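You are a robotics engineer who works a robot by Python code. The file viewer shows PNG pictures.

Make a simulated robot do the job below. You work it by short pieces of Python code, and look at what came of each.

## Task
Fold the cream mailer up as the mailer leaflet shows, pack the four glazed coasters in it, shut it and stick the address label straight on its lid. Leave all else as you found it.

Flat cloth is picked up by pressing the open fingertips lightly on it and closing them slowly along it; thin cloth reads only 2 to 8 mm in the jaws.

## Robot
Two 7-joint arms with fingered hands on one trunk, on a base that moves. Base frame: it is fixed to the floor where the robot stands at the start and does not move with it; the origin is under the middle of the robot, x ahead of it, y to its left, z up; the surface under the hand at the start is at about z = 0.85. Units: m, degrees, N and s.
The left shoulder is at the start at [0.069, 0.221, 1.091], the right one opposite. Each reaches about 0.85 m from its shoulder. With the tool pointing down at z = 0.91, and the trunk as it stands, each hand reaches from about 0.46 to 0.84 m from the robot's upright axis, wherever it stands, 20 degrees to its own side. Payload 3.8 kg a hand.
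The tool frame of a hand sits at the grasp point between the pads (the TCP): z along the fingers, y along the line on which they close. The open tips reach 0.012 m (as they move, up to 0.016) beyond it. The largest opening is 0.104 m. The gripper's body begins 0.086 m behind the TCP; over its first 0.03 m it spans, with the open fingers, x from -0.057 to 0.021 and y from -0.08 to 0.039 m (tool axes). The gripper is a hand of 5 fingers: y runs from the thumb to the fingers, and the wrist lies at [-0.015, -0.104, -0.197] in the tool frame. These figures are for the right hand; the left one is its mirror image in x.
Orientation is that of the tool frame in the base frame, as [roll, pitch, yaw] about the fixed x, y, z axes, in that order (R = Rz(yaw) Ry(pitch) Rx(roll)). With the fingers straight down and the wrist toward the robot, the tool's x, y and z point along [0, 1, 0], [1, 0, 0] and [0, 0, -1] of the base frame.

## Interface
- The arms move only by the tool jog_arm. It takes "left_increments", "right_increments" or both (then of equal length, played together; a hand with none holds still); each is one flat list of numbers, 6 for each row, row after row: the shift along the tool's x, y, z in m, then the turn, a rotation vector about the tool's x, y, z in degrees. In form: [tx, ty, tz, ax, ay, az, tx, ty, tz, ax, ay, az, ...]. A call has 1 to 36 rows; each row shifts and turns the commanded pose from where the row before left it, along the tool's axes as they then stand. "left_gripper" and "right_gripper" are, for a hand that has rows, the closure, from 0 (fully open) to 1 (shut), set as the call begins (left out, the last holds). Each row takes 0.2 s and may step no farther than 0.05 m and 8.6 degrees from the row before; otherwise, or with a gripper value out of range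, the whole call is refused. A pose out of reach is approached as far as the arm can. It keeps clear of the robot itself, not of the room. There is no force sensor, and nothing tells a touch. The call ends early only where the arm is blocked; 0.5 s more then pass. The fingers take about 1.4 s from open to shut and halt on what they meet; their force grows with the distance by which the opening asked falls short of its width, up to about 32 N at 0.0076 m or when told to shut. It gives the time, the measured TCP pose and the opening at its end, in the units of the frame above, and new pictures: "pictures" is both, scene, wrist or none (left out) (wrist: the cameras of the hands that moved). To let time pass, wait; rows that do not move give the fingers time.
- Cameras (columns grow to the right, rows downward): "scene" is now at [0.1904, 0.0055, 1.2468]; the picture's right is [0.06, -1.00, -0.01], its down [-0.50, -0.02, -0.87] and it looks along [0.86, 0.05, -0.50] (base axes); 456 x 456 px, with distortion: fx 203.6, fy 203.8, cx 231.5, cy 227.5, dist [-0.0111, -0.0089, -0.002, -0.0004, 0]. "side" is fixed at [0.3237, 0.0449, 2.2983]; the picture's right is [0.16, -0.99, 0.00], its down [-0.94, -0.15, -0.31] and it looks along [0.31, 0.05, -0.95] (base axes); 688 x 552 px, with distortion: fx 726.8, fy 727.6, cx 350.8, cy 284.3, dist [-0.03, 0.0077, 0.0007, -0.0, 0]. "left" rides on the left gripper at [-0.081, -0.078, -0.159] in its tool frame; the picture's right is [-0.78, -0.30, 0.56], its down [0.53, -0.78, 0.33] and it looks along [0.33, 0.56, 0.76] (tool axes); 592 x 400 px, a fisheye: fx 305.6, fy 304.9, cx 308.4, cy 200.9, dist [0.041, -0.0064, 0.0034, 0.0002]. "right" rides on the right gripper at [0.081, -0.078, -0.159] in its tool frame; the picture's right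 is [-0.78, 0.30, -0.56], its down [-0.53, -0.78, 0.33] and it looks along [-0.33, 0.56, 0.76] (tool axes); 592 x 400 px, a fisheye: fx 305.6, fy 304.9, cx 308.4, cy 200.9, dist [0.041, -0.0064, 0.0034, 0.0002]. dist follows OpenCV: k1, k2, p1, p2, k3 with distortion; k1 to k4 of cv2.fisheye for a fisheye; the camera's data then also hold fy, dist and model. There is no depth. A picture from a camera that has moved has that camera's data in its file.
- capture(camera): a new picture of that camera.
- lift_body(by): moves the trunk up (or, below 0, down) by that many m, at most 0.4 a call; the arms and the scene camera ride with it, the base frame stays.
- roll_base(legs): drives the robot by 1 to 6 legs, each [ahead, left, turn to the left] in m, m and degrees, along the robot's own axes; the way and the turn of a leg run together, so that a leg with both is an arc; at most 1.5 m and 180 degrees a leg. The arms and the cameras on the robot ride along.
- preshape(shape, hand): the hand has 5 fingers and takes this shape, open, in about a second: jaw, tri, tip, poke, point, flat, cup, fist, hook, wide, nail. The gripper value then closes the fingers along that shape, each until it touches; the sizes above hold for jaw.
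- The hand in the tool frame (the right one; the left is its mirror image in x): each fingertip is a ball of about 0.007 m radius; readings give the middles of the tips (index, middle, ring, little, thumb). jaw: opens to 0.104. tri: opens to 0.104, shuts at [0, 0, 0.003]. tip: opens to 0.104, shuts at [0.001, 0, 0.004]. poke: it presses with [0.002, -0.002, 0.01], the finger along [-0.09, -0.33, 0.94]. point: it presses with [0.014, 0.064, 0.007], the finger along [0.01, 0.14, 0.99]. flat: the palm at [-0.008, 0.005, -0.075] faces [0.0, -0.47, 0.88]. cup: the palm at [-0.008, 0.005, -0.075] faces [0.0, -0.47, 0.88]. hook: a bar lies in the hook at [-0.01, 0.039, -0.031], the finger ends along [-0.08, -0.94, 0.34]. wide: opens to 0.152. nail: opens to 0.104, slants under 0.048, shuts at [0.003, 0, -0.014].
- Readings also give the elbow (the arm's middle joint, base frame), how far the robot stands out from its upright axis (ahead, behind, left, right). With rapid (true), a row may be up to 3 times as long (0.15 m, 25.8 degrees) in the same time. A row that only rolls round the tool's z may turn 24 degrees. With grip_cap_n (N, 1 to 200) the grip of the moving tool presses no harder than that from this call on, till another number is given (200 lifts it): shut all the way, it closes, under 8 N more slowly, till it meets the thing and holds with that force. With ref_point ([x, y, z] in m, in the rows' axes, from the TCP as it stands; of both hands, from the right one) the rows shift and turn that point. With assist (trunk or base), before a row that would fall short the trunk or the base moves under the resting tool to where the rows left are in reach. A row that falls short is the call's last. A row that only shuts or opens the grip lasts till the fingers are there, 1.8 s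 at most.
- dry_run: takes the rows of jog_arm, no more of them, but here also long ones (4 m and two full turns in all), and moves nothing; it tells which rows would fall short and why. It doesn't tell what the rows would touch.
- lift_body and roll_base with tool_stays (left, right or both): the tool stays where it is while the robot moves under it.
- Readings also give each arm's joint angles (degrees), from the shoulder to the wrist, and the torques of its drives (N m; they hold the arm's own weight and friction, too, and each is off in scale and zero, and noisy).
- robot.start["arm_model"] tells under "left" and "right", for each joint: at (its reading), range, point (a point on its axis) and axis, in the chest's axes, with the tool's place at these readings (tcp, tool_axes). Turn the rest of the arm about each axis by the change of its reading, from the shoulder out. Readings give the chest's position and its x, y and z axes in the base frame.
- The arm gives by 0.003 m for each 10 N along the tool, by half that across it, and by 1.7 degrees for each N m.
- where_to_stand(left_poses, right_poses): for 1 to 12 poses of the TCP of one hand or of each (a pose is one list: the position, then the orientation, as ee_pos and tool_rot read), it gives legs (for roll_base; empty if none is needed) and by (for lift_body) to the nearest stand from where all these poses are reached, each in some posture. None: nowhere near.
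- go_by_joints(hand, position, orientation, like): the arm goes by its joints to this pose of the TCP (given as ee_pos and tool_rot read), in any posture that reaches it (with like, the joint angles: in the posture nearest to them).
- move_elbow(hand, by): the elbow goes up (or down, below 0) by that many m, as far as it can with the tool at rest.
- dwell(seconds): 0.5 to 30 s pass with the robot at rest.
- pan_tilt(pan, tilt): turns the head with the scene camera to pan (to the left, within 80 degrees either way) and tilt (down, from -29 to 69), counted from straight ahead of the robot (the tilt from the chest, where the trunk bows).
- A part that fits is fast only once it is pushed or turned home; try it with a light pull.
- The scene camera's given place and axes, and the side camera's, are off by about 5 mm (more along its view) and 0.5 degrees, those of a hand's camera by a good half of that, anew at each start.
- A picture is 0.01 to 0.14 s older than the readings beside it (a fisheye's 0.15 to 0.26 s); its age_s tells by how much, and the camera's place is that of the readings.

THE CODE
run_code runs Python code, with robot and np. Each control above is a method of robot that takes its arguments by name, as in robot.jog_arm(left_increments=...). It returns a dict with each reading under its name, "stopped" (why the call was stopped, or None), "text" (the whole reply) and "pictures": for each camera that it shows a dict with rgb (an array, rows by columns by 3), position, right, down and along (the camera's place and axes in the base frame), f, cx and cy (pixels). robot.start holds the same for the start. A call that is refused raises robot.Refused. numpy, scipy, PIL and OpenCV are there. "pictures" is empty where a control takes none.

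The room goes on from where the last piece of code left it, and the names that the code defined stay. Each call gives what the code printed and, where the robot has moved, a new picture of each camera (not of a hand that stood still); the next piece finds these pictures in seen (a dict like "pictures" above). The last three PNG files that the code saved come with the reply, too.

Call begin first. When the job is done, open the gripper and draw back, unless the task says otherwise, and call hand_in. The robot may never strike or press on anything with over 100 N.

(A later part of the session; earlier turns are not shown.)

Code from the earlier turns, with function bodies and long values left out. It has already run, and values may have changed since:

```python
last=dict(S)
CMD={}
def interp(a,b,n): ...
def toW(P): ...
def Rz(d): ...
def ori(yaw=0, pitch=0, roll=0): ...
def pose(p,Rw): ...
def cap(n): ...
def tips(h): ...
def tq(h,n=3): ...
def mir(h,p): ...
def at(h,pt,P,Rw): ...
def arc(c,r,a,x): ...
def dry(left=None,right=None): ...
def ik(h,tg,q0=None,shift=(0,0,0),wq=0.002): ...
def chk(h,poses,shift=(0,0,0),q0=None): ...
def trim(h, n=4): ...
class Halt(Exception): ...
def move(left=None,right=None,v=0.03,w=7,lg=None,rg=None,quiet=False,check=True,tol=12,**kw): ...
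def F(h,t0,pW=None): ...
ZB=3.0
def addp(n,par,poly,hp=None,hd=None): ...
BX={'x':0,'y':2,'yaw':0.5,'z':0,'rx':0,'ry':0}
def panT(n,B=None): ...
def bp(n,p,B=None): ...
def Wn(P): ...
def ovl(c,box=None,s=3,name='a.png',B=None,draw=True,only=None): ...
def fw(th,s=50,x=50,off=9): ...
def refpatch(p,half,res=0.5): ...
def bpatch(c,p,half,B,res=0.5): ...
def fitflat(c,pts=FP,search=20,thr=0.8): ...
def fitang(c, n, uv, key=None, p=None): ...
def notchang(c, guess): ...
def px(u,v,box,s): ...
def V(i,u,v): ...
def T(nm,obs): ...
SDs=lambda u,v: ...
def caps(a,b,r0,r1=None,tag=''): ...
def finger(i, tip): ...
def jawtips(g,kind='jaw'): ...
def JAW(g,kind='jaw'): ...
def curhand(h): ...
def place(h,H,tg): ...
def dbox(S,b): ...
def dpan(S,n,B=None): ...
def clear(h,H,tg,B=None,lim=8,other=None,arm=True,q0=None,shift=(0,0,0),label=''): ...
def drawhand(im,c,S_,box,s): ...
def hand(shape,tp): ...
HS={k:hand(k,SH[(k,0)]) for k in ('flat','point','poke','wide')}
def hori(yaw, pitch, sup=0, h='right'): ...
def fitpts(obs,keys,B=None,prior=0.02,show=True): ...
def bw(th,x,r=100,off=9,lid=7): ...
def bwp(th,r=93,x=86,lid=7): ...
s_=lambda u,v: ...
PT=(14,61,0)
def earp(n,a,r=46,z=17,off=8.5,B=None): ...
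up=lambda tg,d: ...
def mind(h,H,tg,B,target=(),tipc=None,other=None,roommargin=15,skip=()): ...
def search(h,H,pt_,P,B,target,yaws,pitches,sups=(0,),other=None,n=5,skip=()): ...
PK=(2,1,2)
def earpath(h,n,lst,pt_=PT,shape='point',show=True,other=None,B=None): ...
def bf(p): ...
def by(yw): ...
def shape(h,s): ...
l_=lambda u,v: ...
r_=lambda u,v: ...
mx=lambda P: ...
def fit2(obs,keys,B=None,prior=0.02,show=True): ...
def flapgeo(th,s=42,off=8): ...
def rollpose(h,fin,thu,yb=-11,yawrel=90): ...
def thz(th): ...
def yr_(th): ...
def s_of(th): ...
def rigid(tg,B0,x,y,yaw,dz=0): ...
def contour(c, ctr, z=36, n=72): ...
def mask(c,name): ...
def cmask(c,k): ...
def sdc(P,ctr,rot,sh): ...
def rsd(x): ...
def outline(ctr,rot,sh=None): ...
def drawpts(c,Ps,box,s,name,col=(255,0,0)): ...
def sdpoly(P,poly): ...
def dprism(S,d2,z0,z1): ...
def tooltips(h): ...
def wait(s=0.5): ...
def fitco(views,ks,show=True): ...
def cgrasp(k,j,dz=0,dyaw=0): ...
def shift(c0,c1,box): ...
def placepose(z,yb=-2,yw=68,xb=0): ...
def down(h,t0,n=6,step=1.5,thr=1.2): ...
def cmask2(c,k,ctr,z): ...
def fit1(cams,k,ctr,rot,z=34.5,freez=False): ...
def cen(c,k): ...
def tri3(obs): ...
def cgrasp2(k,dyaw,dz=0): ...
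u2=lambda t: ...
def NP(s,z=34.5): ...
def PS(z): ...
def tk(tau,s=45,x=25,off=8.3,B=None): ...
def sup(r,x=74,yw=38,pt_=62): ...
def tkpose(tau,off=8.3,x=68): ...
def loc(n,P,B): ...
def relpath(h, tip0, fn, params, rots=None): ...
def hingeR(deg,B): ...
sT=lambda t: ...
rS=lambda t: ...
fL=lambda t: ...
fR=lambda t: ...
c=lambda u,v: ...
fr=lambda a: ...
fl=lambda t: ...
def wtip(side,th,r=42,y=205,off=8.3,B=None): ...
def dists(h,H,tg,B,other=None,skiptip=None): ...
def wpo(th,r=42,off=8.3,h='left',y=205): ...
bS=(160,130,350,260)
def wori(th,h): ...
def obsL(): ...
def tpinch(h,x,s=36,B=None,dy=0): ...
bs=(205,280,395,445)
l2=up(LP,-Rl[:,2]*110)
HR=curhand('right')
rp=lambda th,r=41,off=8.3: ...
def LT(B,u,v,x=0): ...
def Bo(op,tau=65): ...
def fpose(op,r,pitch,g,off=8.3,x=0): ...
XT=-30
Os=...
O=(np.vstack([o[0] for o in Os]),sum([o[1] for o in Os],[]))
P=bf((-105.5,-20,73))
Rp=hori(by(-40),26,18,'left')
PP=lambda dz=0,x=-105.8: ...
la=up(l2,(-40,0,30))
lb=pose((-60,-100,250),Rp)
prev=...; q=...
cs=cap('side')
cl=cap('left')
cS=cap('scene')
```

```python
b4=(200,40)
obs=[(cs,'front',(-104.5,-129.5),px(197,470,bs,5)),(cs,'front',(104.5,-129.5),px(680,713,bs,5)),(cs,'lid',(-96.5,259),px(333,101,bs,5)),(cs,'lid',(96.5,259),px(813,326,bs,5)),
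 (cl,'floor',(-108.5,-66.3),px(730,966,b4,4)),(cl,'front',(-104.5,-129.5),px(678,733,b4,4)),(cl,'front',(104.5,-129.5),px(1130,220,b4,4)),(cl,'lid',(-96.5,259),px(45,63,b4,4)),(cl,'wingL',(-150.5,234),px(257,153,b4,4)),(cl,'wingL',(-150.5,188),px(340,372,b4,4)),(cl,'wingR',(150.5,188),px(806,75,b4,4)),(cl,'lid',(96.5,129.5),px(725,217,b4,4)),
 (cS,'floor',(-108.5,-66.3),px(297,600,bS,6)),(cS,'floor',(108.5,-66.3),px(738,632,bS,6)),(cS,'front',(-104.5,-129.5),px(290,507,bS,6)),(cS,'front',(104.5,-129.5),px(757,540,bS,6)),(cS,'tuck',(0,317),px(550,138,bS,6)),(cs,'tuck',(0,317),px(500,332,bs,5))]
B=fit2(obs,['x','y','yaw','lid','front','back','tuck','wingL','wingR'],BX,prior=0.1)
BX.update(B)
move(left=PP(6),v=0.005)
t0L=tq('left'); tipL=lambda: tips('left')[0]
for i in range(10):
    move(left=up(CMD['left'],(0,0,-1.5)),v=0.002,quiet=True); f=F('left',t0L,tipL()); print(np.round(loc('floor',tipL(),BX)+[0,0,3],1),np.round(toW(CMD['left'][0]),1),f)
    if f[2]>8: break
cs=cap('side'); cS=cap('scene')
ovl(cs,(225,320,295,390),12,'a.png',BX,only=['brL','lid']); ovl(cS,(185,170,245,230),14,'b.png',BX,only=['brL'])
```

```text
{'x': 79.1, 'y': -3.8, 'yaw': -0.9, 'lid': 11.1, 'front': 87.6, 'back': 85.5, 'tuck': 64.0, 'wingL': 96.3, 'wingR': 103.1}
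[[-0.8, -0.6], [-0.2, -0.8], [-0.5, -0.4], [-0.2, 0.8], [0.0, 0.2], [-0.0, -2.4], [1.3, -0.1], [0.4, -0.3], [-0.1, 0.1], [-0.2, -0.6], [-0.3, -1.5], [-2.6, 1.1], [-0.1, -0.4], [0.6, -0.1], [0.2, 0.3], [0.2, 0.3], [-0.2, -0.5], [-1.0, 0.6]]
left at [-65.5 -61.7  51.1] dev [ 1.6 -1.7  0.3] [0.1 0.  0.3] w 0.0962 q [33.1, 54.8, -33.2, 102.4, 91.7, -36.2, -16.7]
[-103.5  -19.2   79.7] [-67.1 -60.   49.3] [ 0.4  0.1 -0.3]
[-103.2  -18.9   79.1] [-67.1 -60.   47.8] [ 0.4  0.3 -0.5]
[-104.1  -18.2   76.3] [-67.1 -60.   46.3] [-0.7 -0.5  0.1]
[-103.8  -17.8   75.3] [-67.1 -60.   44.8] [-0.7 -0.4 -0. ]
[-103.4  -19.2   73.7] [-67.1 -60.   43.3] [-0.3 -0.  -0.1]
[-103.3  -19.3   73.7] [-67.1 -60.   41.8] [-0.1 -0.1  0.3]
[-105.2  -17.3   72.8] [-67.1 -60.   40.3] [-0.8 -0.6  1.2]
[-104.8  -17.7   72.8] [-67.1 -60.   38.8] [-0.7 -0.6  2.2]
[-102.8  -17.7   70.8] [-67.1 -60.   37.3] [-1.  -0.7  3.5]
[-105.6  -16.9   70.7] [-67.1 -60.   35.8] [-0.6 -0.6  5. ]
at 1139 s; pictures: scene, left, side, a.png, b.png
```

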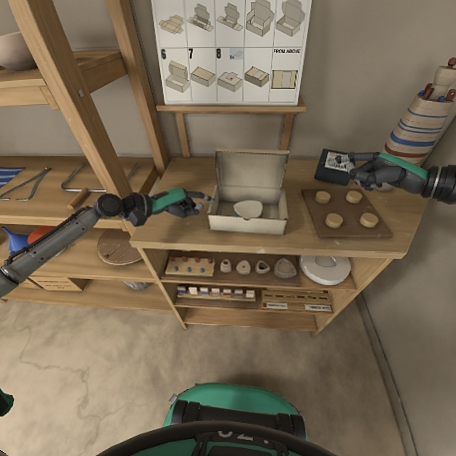

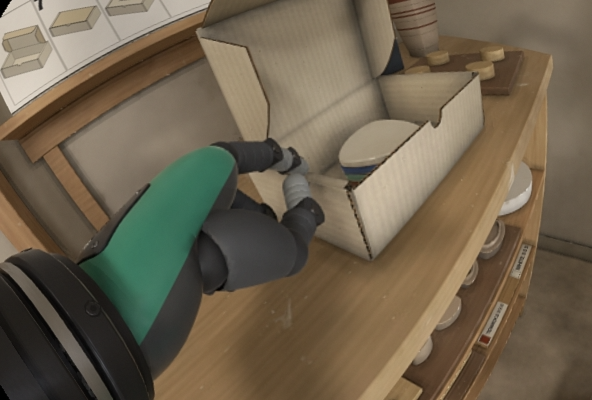

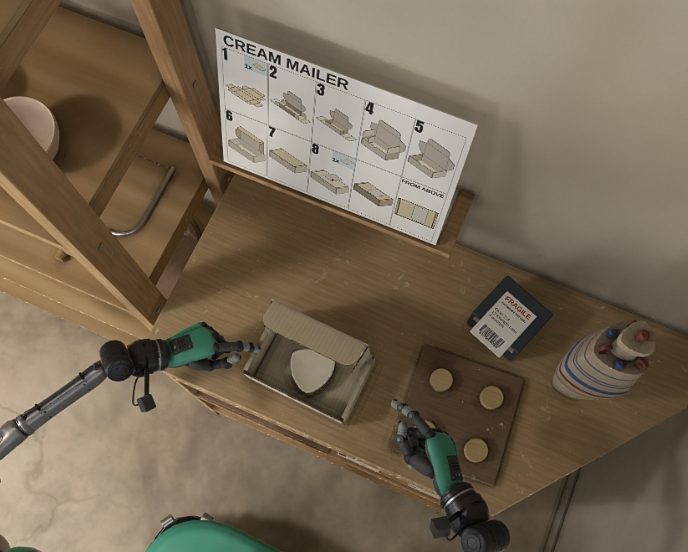

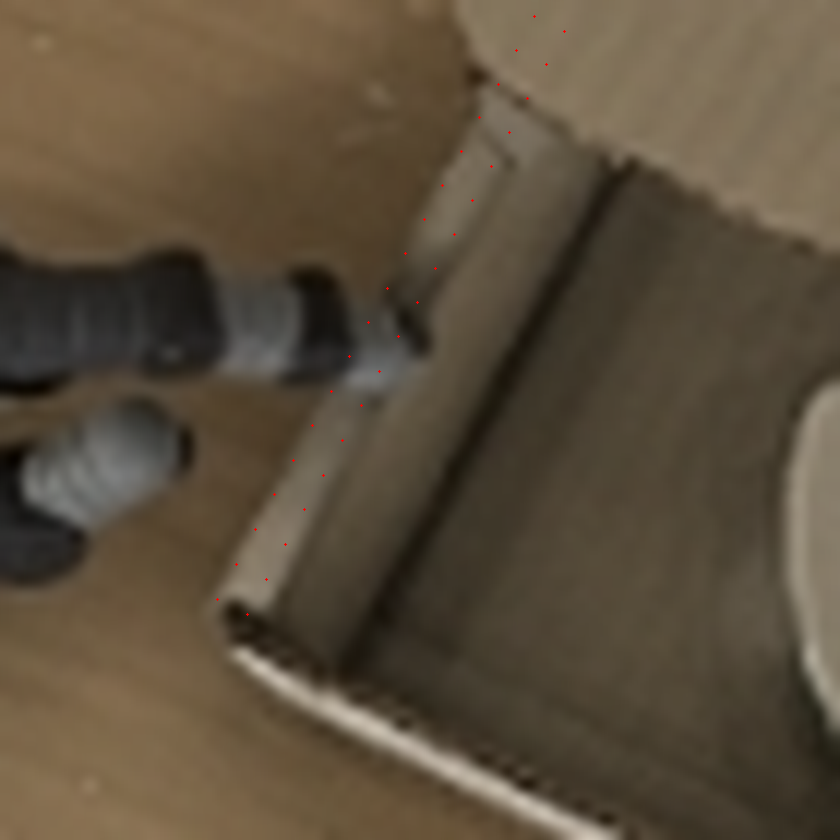

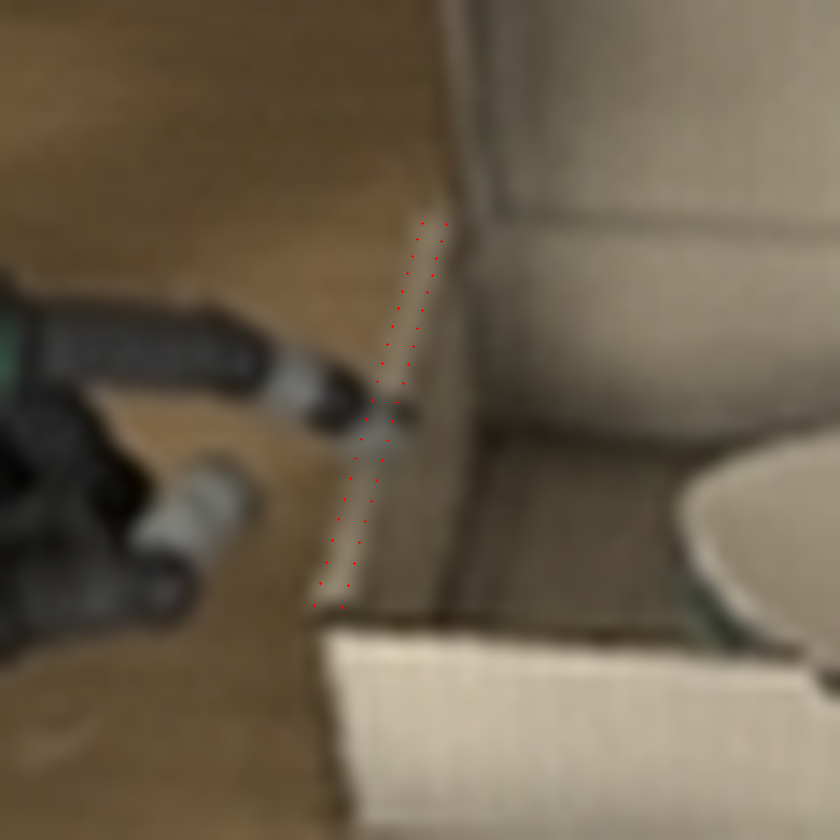

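```python
for i in range(2):
    move(left=up(CMD['left'],(0,0,-1.6)),v=0.002,quiet=True); f=F('left',t0L,tipL()); print(np.round(loc('floor',tipL(),BX)+[0,0,3],1),f)
BX['wingR']=98
OL=place('left',curhand('left'),CMD['left'])
op0=180-BX['back']-BX['lid']; print(op0)
G0=0.15
f0=fpose(op0,119,0,G0,off=17,x=XT); f1=up(f0,(0,0,55))
r1=pose((230,-50,270),ori(25,15))
shape('right','jaw')
q=None; prev=CMD['right']
for p in [r1,f1,f0]:
    for t in interp(prev,p,3): q=clear('right',JAW(G0),t,BX,lim=15,q0=q,other=OL)
    prev=p
move(right=[r1,f1],v=0.02,w=6,rg=G0)
trim('right')
print(np.round(toW(np.array(last['right_elbow']))), tooltips('right'))
```

```text
[-105.5  -17.2   70.9] [-0.5  0.1  5.7]
[-104.6  -18.1   72.2] [-0.7 -0.7  7.4]
83.39297038074147
 r [267, -68, 210] q[39, 48, -11, 107, 84, -65, 16] 
 r [248, -59, 240] q[53, 46, -21, 110, 70, -73, 20] 
 r [230, -50, 270] q[67, 41, -31, 111, 57, -83, 20] 
 r [170, -27, 262] q[75, 29, -41, 102, 46, -91, 32] 
 r [110, -4, 253] q[82, 15, -48, 87, 38, -95, 40] 
 r [49, 19, 245] q[89, 0, -52, 66, 34, -96, 46] 
 r [49, 19, 227] q[87, 1, -53, 67, 34, -95, 47] 
 r [49, 19, 209] q[85, 2, -54, 68, 33, -94, 48] lid/i 11; tuck/i 11
 r [49, 19, 190] q[83, 3, -55, 69, 32, -92, 49] lid/i 7; tuck/i 9
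right at [ 47.1  16.8 245.1] dev [-2.4 -2.3 -0.1] [ 0.   0.2 -0. ] w 0.0889 q [89.5, 0.7, -53.4, 66.1, 35.4, -95.8, 47.4]
right trim [-1.2 -0.9 -0.8] [0.2 0.2 0.1]
[ 292. -274.  298.] [[  6.4  50.5   4. ]
 [ -9.9  51.1   4.4]
 [-26.6  50.9   0.4]
 [-43.1  51.6 -16. ]
 [ -0.3 -52.    3.2]]
at 1153 s; pictures: scene, right, side
```

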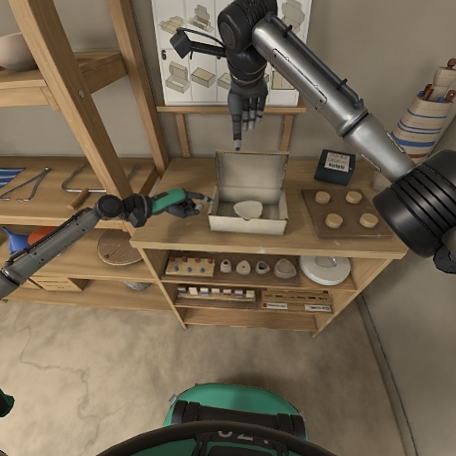

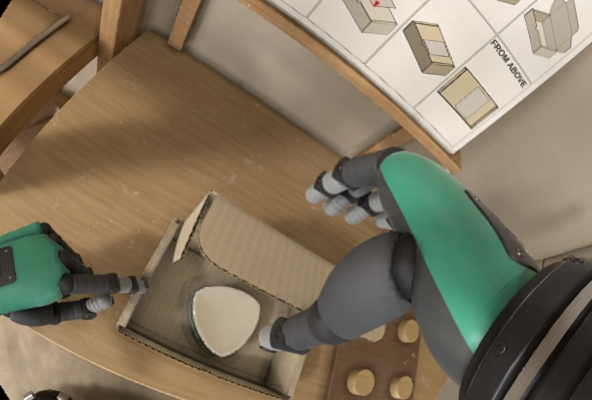

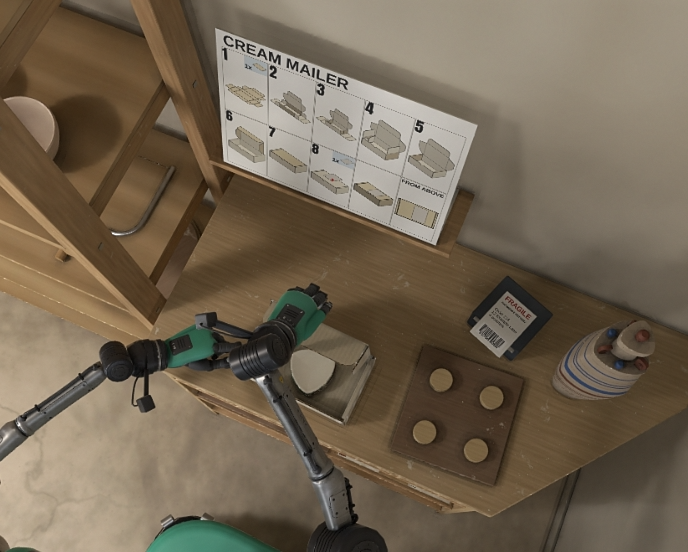

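```python
fp=lambda op,r,pt_,g,off=8.3: fpose(op,r,pt_,g,off,XT)
move(right=f0,v=0.01)
ops=[(op0,119),(78,117),(72,114),(66,111),(60,108),(55,105),(50,102)]
move(right=[fp(o,r,0,G0) for o,r in ops],v=0.004); wait(0.5)
B=Bo(50,64)
cs=cap('side'); cl=cap('left'); cr=cap('right'); cS=cap('scene')
ovl(cr,(90,140,400,400),4,'a.png',B); ovl(cl,(200,0,540,300),4,'b.png',B); ovl(cS,bS,6,'c.png',B); print(F('left',t0L,tipL()))
```

```text
right at [ 50.   18.9 191.2] dev [ 0.6 -0.2  1. ] [0.2 0.2 0.2] w 0.0889 q [83.7, 3.5, -56.4, 69.8, 33.8, -91.7, 49.7]
right at [ 48.1 -43.5 154.8] dev [-0.4 -0.1  1.3] [0.2 0.1 0.1] w 0.0883 q [76.1, 9.7, -59.2, 88.8, 32.1, -97.7, 58.6]
[ 0.1 -0.3  8.2]
at 1160 s; pictures: scene, right, side, a.png, b.png, c.png
```

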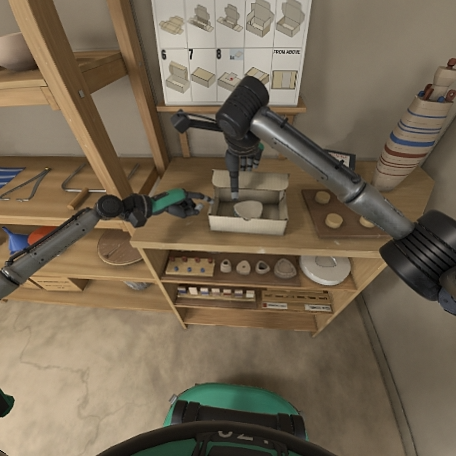

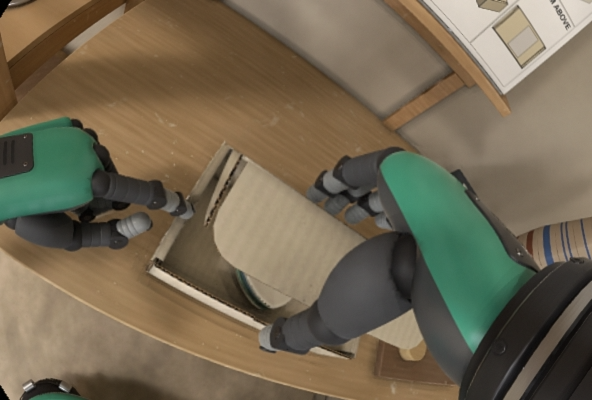

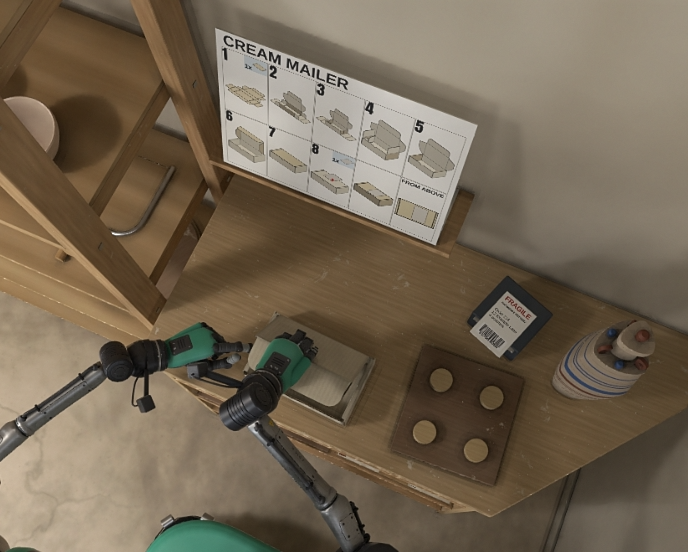

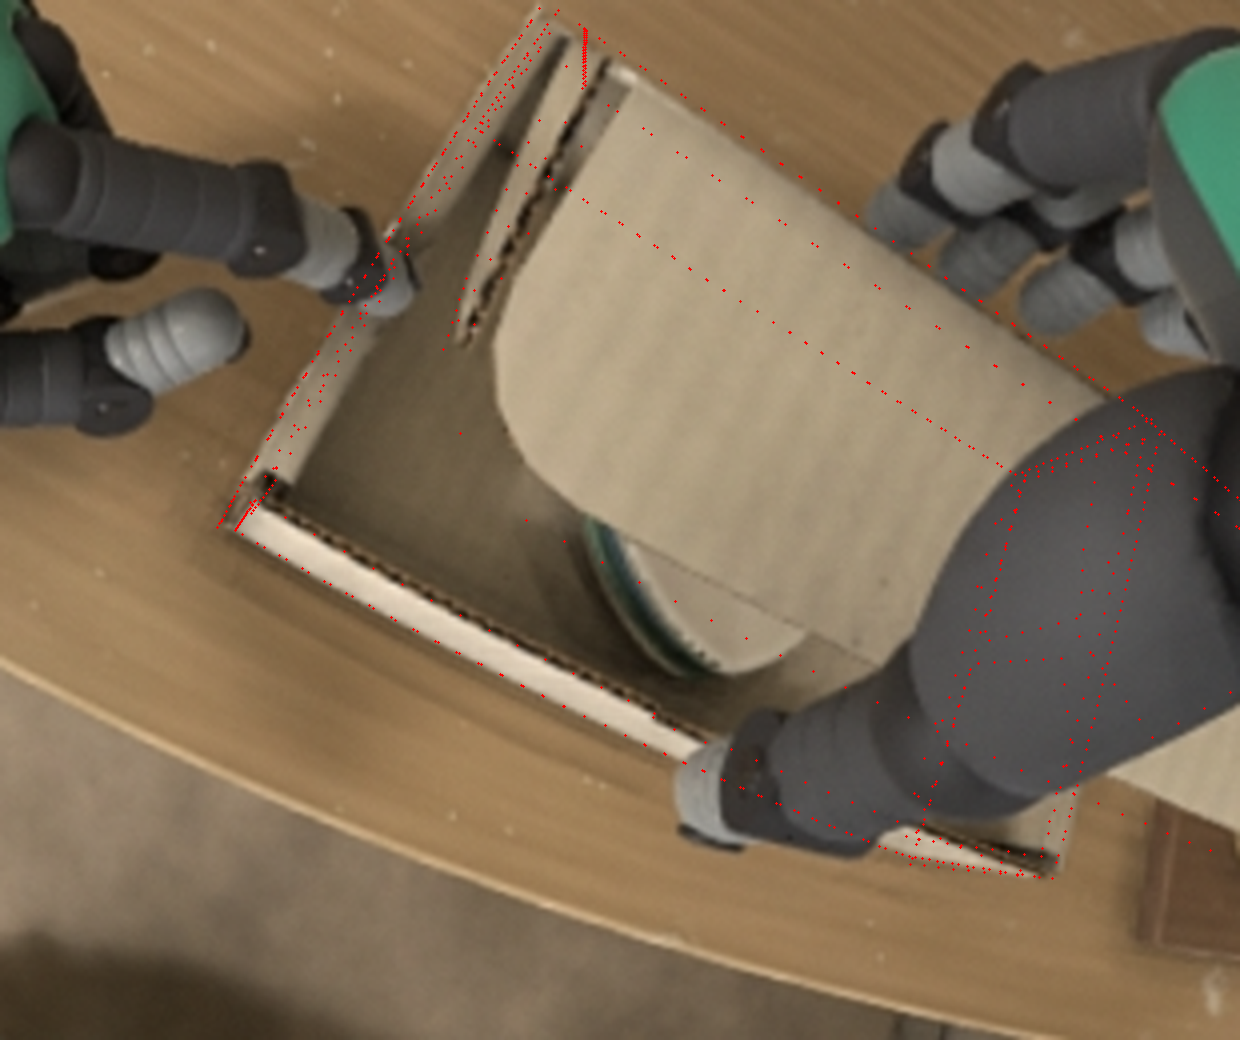

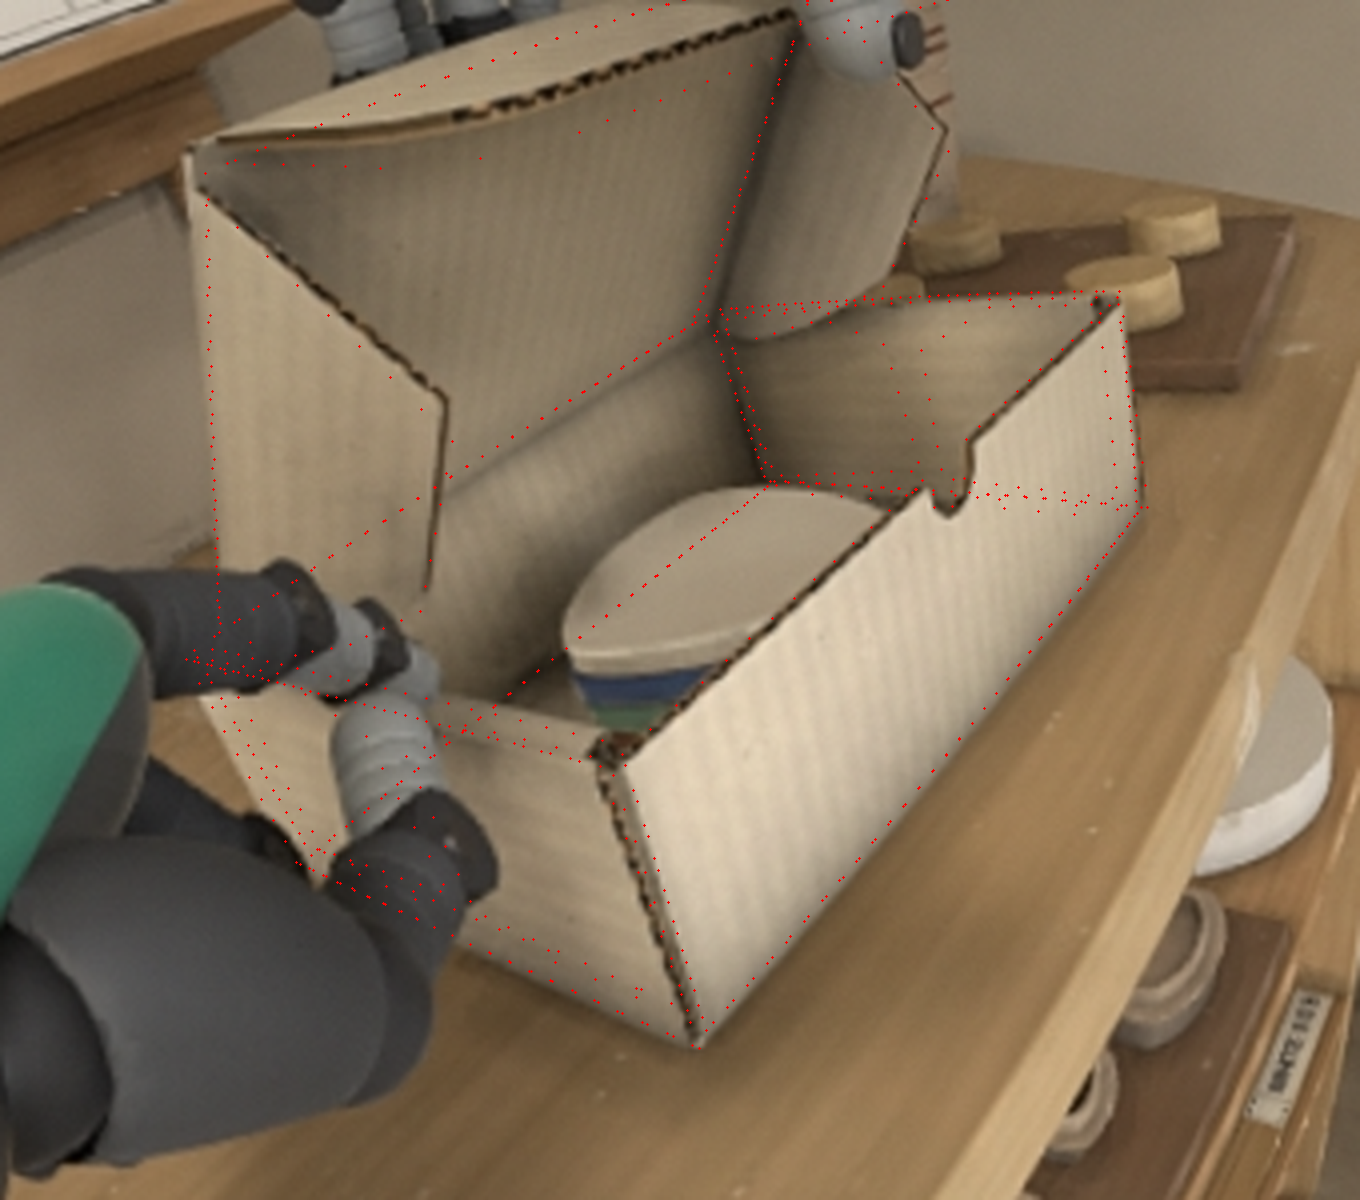

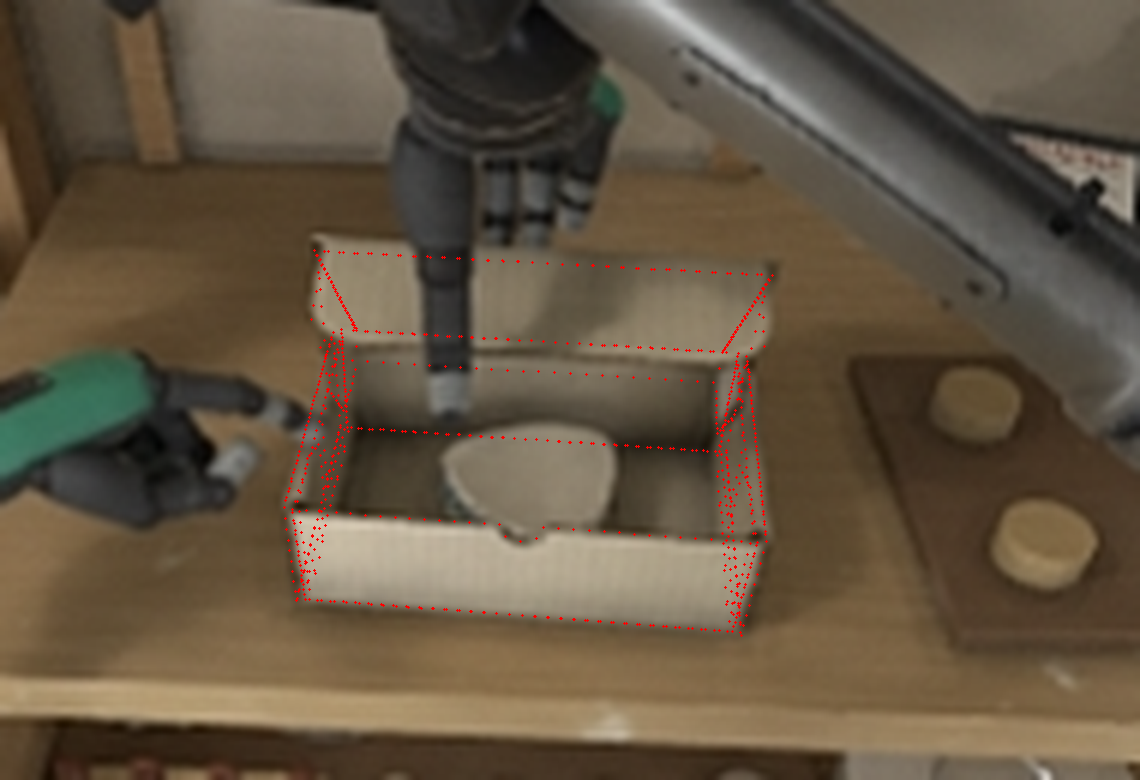

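```python
ovl(cs,bs,6,'a.png',B,only=['back','front','lid']); ovl(cr,(130,120,290,300),7,'b.png',B,draw=False)
```

```text
at 1160 s; pictures: a.png, b.png
```

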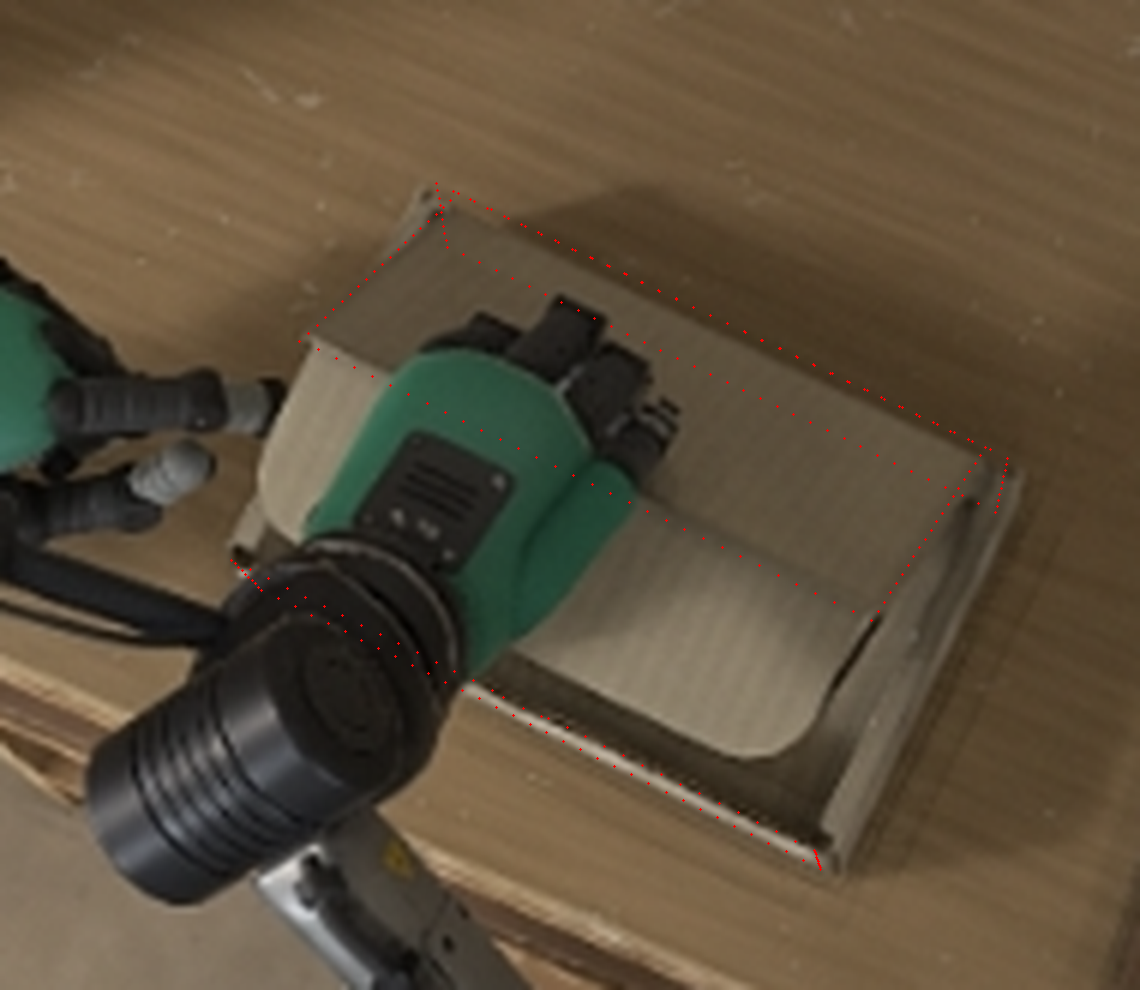

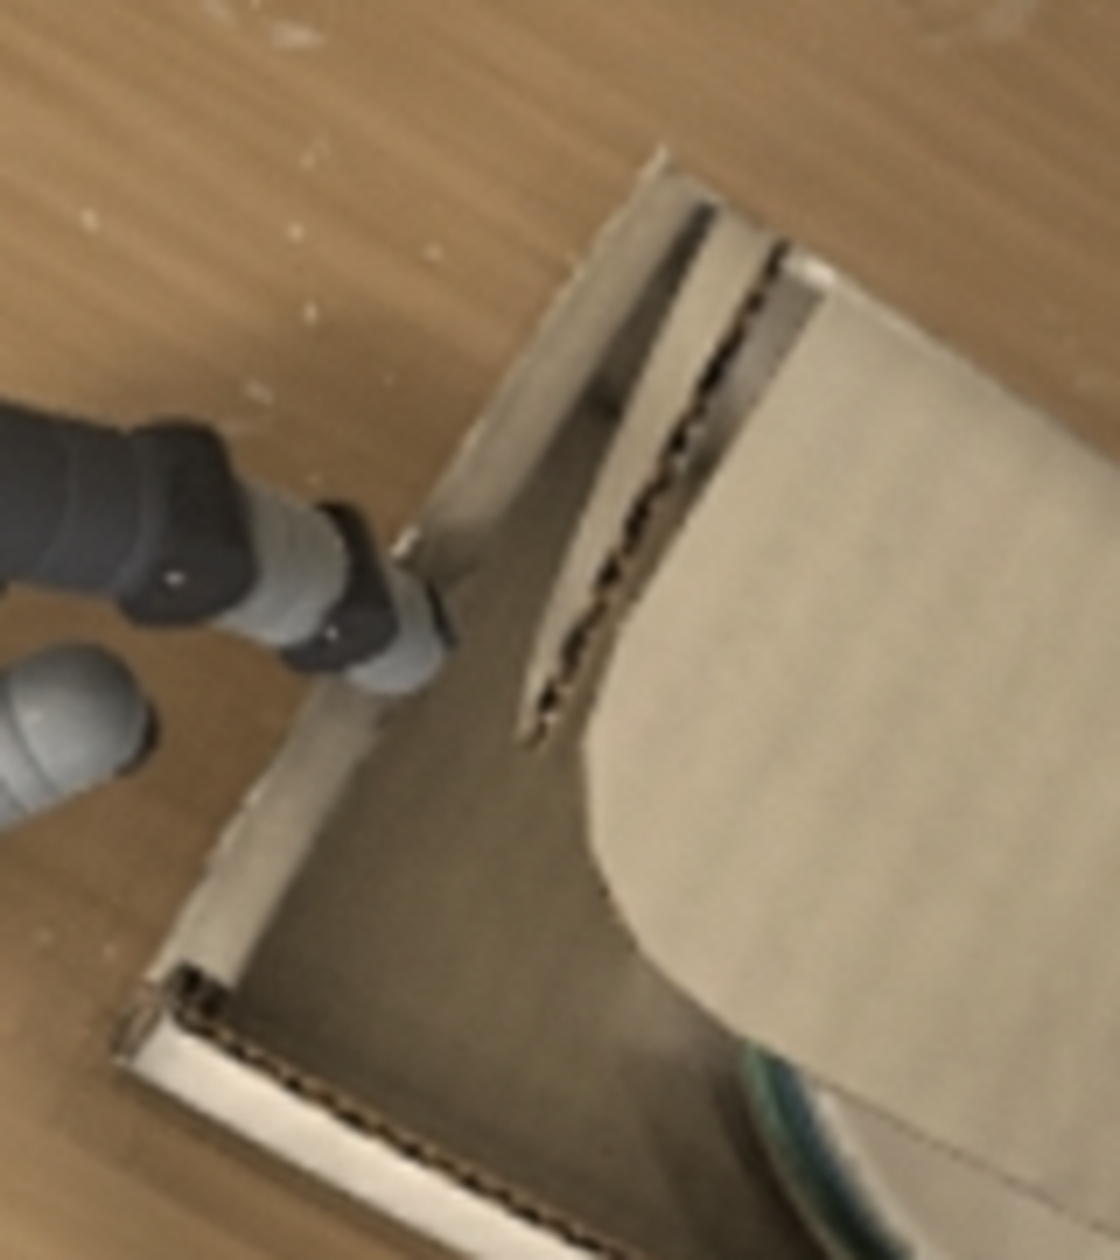

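```python
b7=(130,120); b4=(200,0)
obs=[(cs,'lid',(-96.5,259),px(313,340,bs,6)),(cs,'lid',(96.5,259),px(868,610,bs,6)),(cs,'lid',(96.5,129.5),px(982,462,bs,6)),(cs,'lid',(-96.5,129.5),px(448,207,bs,6)),(cs,'front',(104.5,-129.5),px(817,853,bs,6)),(cs,'front',(-104.5,-129.5),px(237,565,bs,6)),
 (cr,'lid',(-96.5,259),px(795,262,b7,7)),(cr,'wingL',(-150.5,234),px(533,742,b7,7)),(cr,'front',(-104.5,-129.5),px(185,1015,b7,7)),
 (cl,'lid',(-96.5,259),px(192,153,b4,4)),(cl,'wingL',(-150.5,234),px(445,398,b4,4)),(cl,'wingR',(150.5,234),px(946,128,b4,4)),(cl,'floor',(-108.5,-66.3),px(697,1045,b4,4)),
 (cS,'lid',(-96.5,259),px(315,237,bS,6)),(cS,'lid',(96.5,259),px(776,262,bS,6)),(cS,'tuck',(0,317),px(542,353,bS,6))]
B=fit2(obs,['x','y','yaw','lid','front','back','tuck','wingL','wingR'],B,prior=0.1)
print('open',180-B['back']-B['lid'])
print([np.round(loc('lid',t,B)-[0,129.5,0],1).tolist() for t in tips('right')])
ovl(cl,(200,0,540,300),4,'b.png',B,only=['tuck','front','lid'])
```

```text
{'x': 80.6, 'y': -4.7, 'yaw': -1.2, 'lid': 39.1, 'front': 88.8, 'back': 87.6, 'tuck': 64.2, 'wingL': 97.1, 'wingR': 99.0}
[[-1.0, -1.6], [1.9, 0.6], [0.6, -0.3], [1.8, -0.6], [0.2, -0.0], [-0.1, -0.9], [-0.5, -1.3], [-0.3, 0.4], [-0.7, -0.0], [0.1, -1.2], [0.6, 0.5], [-0.1, -0.3], [0.4, -0.8], [0.5, 0.1], [0.3, 0.1], [-1.1, -0.1]]
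open 53.290710176049394
[[-38.3, 102.6, -4.4], [-20.6, 102.3, -5.7], [-5.3, 105.1, -7.0], [11.2, 117.7, -17.4], [-31.0, 164.3, 77.4]]
at 1160 s; pictures: b.png
```

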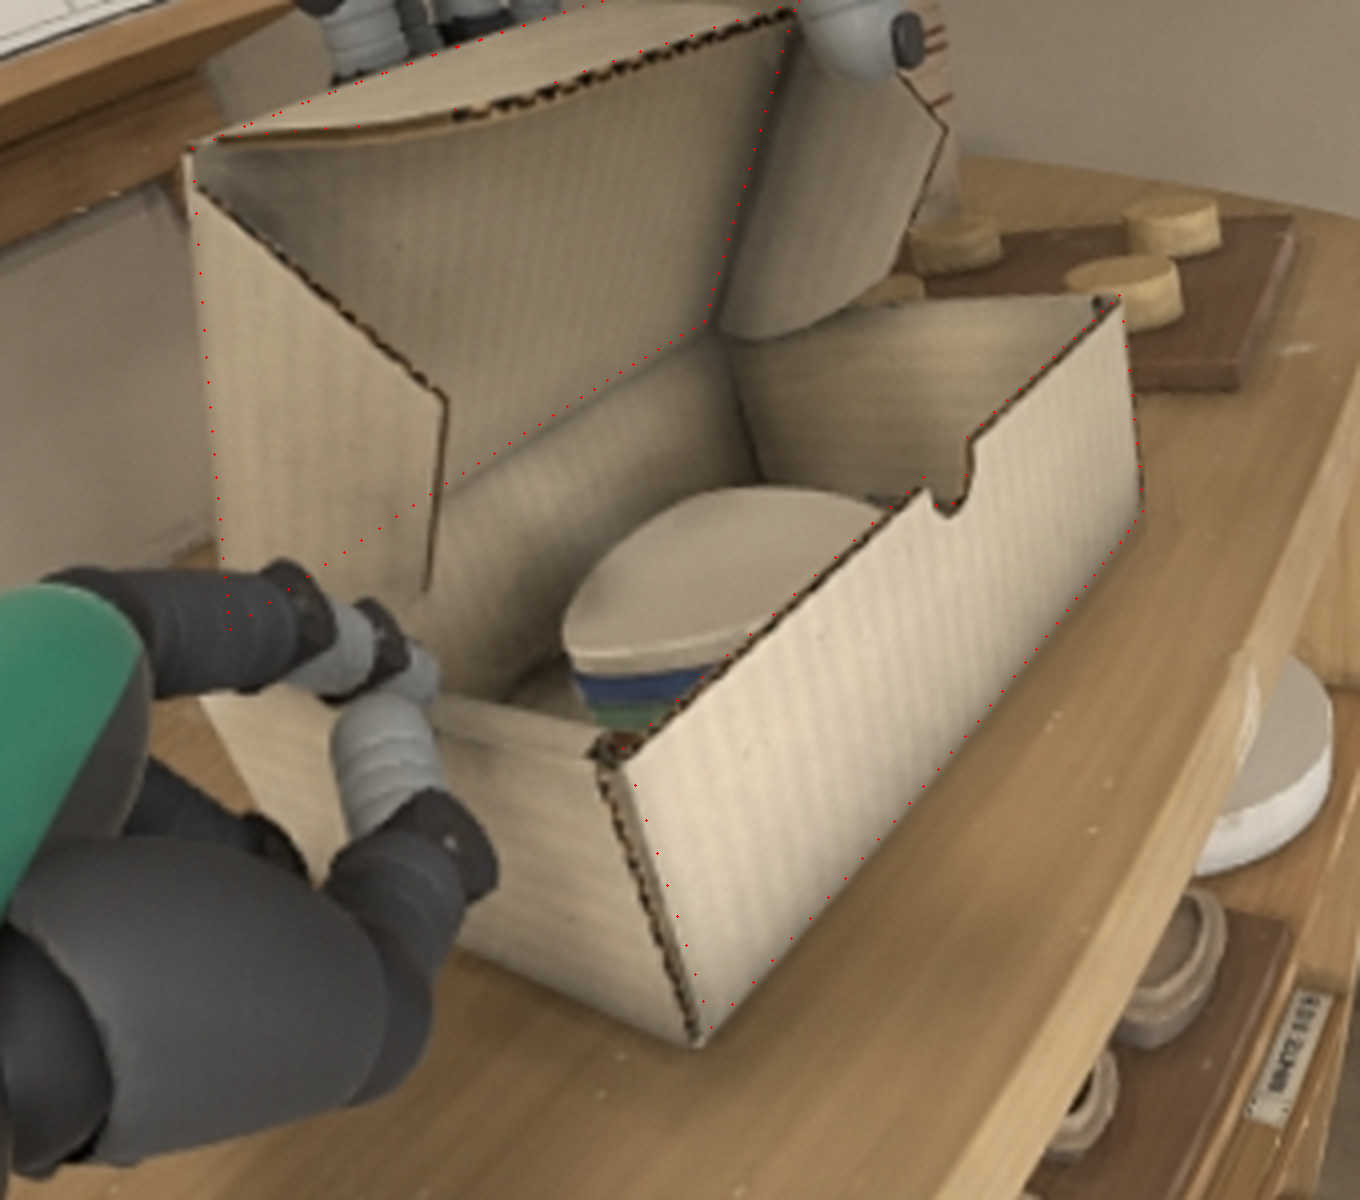

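```python
BX.update(B)
def hp(F_,T_,g):
    t=jawtips(g); d=Rz(-BX['yaw'])@(F_-T_); pt_=np.degrees(np.arctan2(d[2],d[1]))
    return at('right',(0,t[0][1],t[0][2]),F_,ori(BX['yaw'],pt_)),pt_
def cpose2(op,tau,s,g,offF=5.5,offT=7):
    Bn=Bo(op,tau); t=jawtips(g); D=t[0][1]-t[4][1]
    T_=bp('tuck',np.array([XT,259+s,-offT]),Bn); l=loc('lid',T_,Bn); r=l[1]-129.5-np.sqrt(D*D-(l[2]+offF)**2)
    tg,pt_=hp(LT(Bn,r,-offF,XT),T_,g); return tg,r,pt_
G1=0.37
seq=[(35,58,42),(34,70,41),(33,80,40),(32,90,39),(31,101,38),(26,101,36),(20,101,33)]
q=None
for op,tau,s in seq:
    tg,r,pt_=cpose2(op,tau,s,G1); q=clear('right',JAW(G1),tg,Bo(op,tau),lim=6,other=OL,q0=q,label='%d %d r%.0f p%.0f'%(op,tau,r,pt_))
tg0,r0,p0=cpose2(35,58,42,G1)
move(right=[fp(48,99,-2,G0,5.5),fp(43,94,-4,G0,5.5),fp(39,90,-5,G0,5.5),fp(35,r0,p0,G0,5.5)],v=0.003)
for g in (0.26,G1):
    move(right=[fp(35,r0,p0,g,5.5)]*2,rg=g,v=0.004,check=False)
wait(0.5)
B=Bo(35,64)
cs=cap('side'); cl=cap('left'); cr=cap('right'); cS=cap('scene')
ovl(cr,(90,120,400,380),4,'a.png',B,only=['tuck','front','lid','wingL']); ovl(cl,(200,0,540,300),4,'b.png',B,only=['tuck','front','lid']); print(F('left',t0L,tipL()))
print([np.round(loc('lid',t,B)-[0,129.5,0],1).tolist() for t in tips('right')],np.round(loc('tuck',tips('right')[4],B)-[0,259,0],1))
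```

```text
35 58 r88 p-7 r [50, -42, 129] q[75, 8, -58, 82, 36, -97, 56] lid/i -3; tuck/t -1
34 70 r83 p-2 r [50, -40, 122] q[74, 10, -60, 86, 32, -95, 58] lid/i -3; tuck/t -1
33 80 r77 p0 r [50, -36, 116] q[73, 11, -61, 88, 29, -93, 59] lid/i -3; tuck/t -1
32 90 r71 p2 r [50, -32, 110] q[72, 11, -62, 88, 28, -91, 60] lid/i -3; tuck/t -1
31 101 r63 p3 r [50, -26, 105] q[72, 11, -63, 87, 27, -90, 60] lid/i -3; tuck/t -1
26 101 r62 p6 r [50, -28, 98] q[70, 13, -64, 90, 23, -89, 62] lid/i -3; tuck/t -1
20 101 r61 p10 r [50, -30, 89] q[69, 14, -66, 93, 19, -87, 65] front/t 5; lid/i -3; tuck/t -1
right at [ 50.5 -56.9 130.9] dev [ 0.9 -1.7 -0.3] [ 0.1 -0.1 -0.1] w 0.0887 q [77.0, 10.1, -61.3, 86.0, 38.8, -98.3, 59.7]
right at [ 50.7 -48.8 132.1] dev [1.1 0.5 1.6] [ 0.  -0.1 -0.1] w 0.0695 q [77.3, 9.6, -61.1, 84.2, 38.9, -97.6, 58.8]
right at [ 50.7 -41.6 131.3] dev [0.9 2.  1.5] [-0.1 -0.1 -0.3] w 0.0656 q [77.6, 9.1, -61.1, 82.5, 38.7, -96.7, 58.0]
[-0.2 -0.3  8.5]
[[-34.3, 87.0, -7.7], [-17.8, 87.2, -7.6], [-2.1, 89.8, -10.2], [14.6, 93.6, -23.6], [-28.8, 159.3, 30.1]] [-28.8  40.1 -13.6]
at 1165 s; pictures: scene, right, side, a.png, b.png
```

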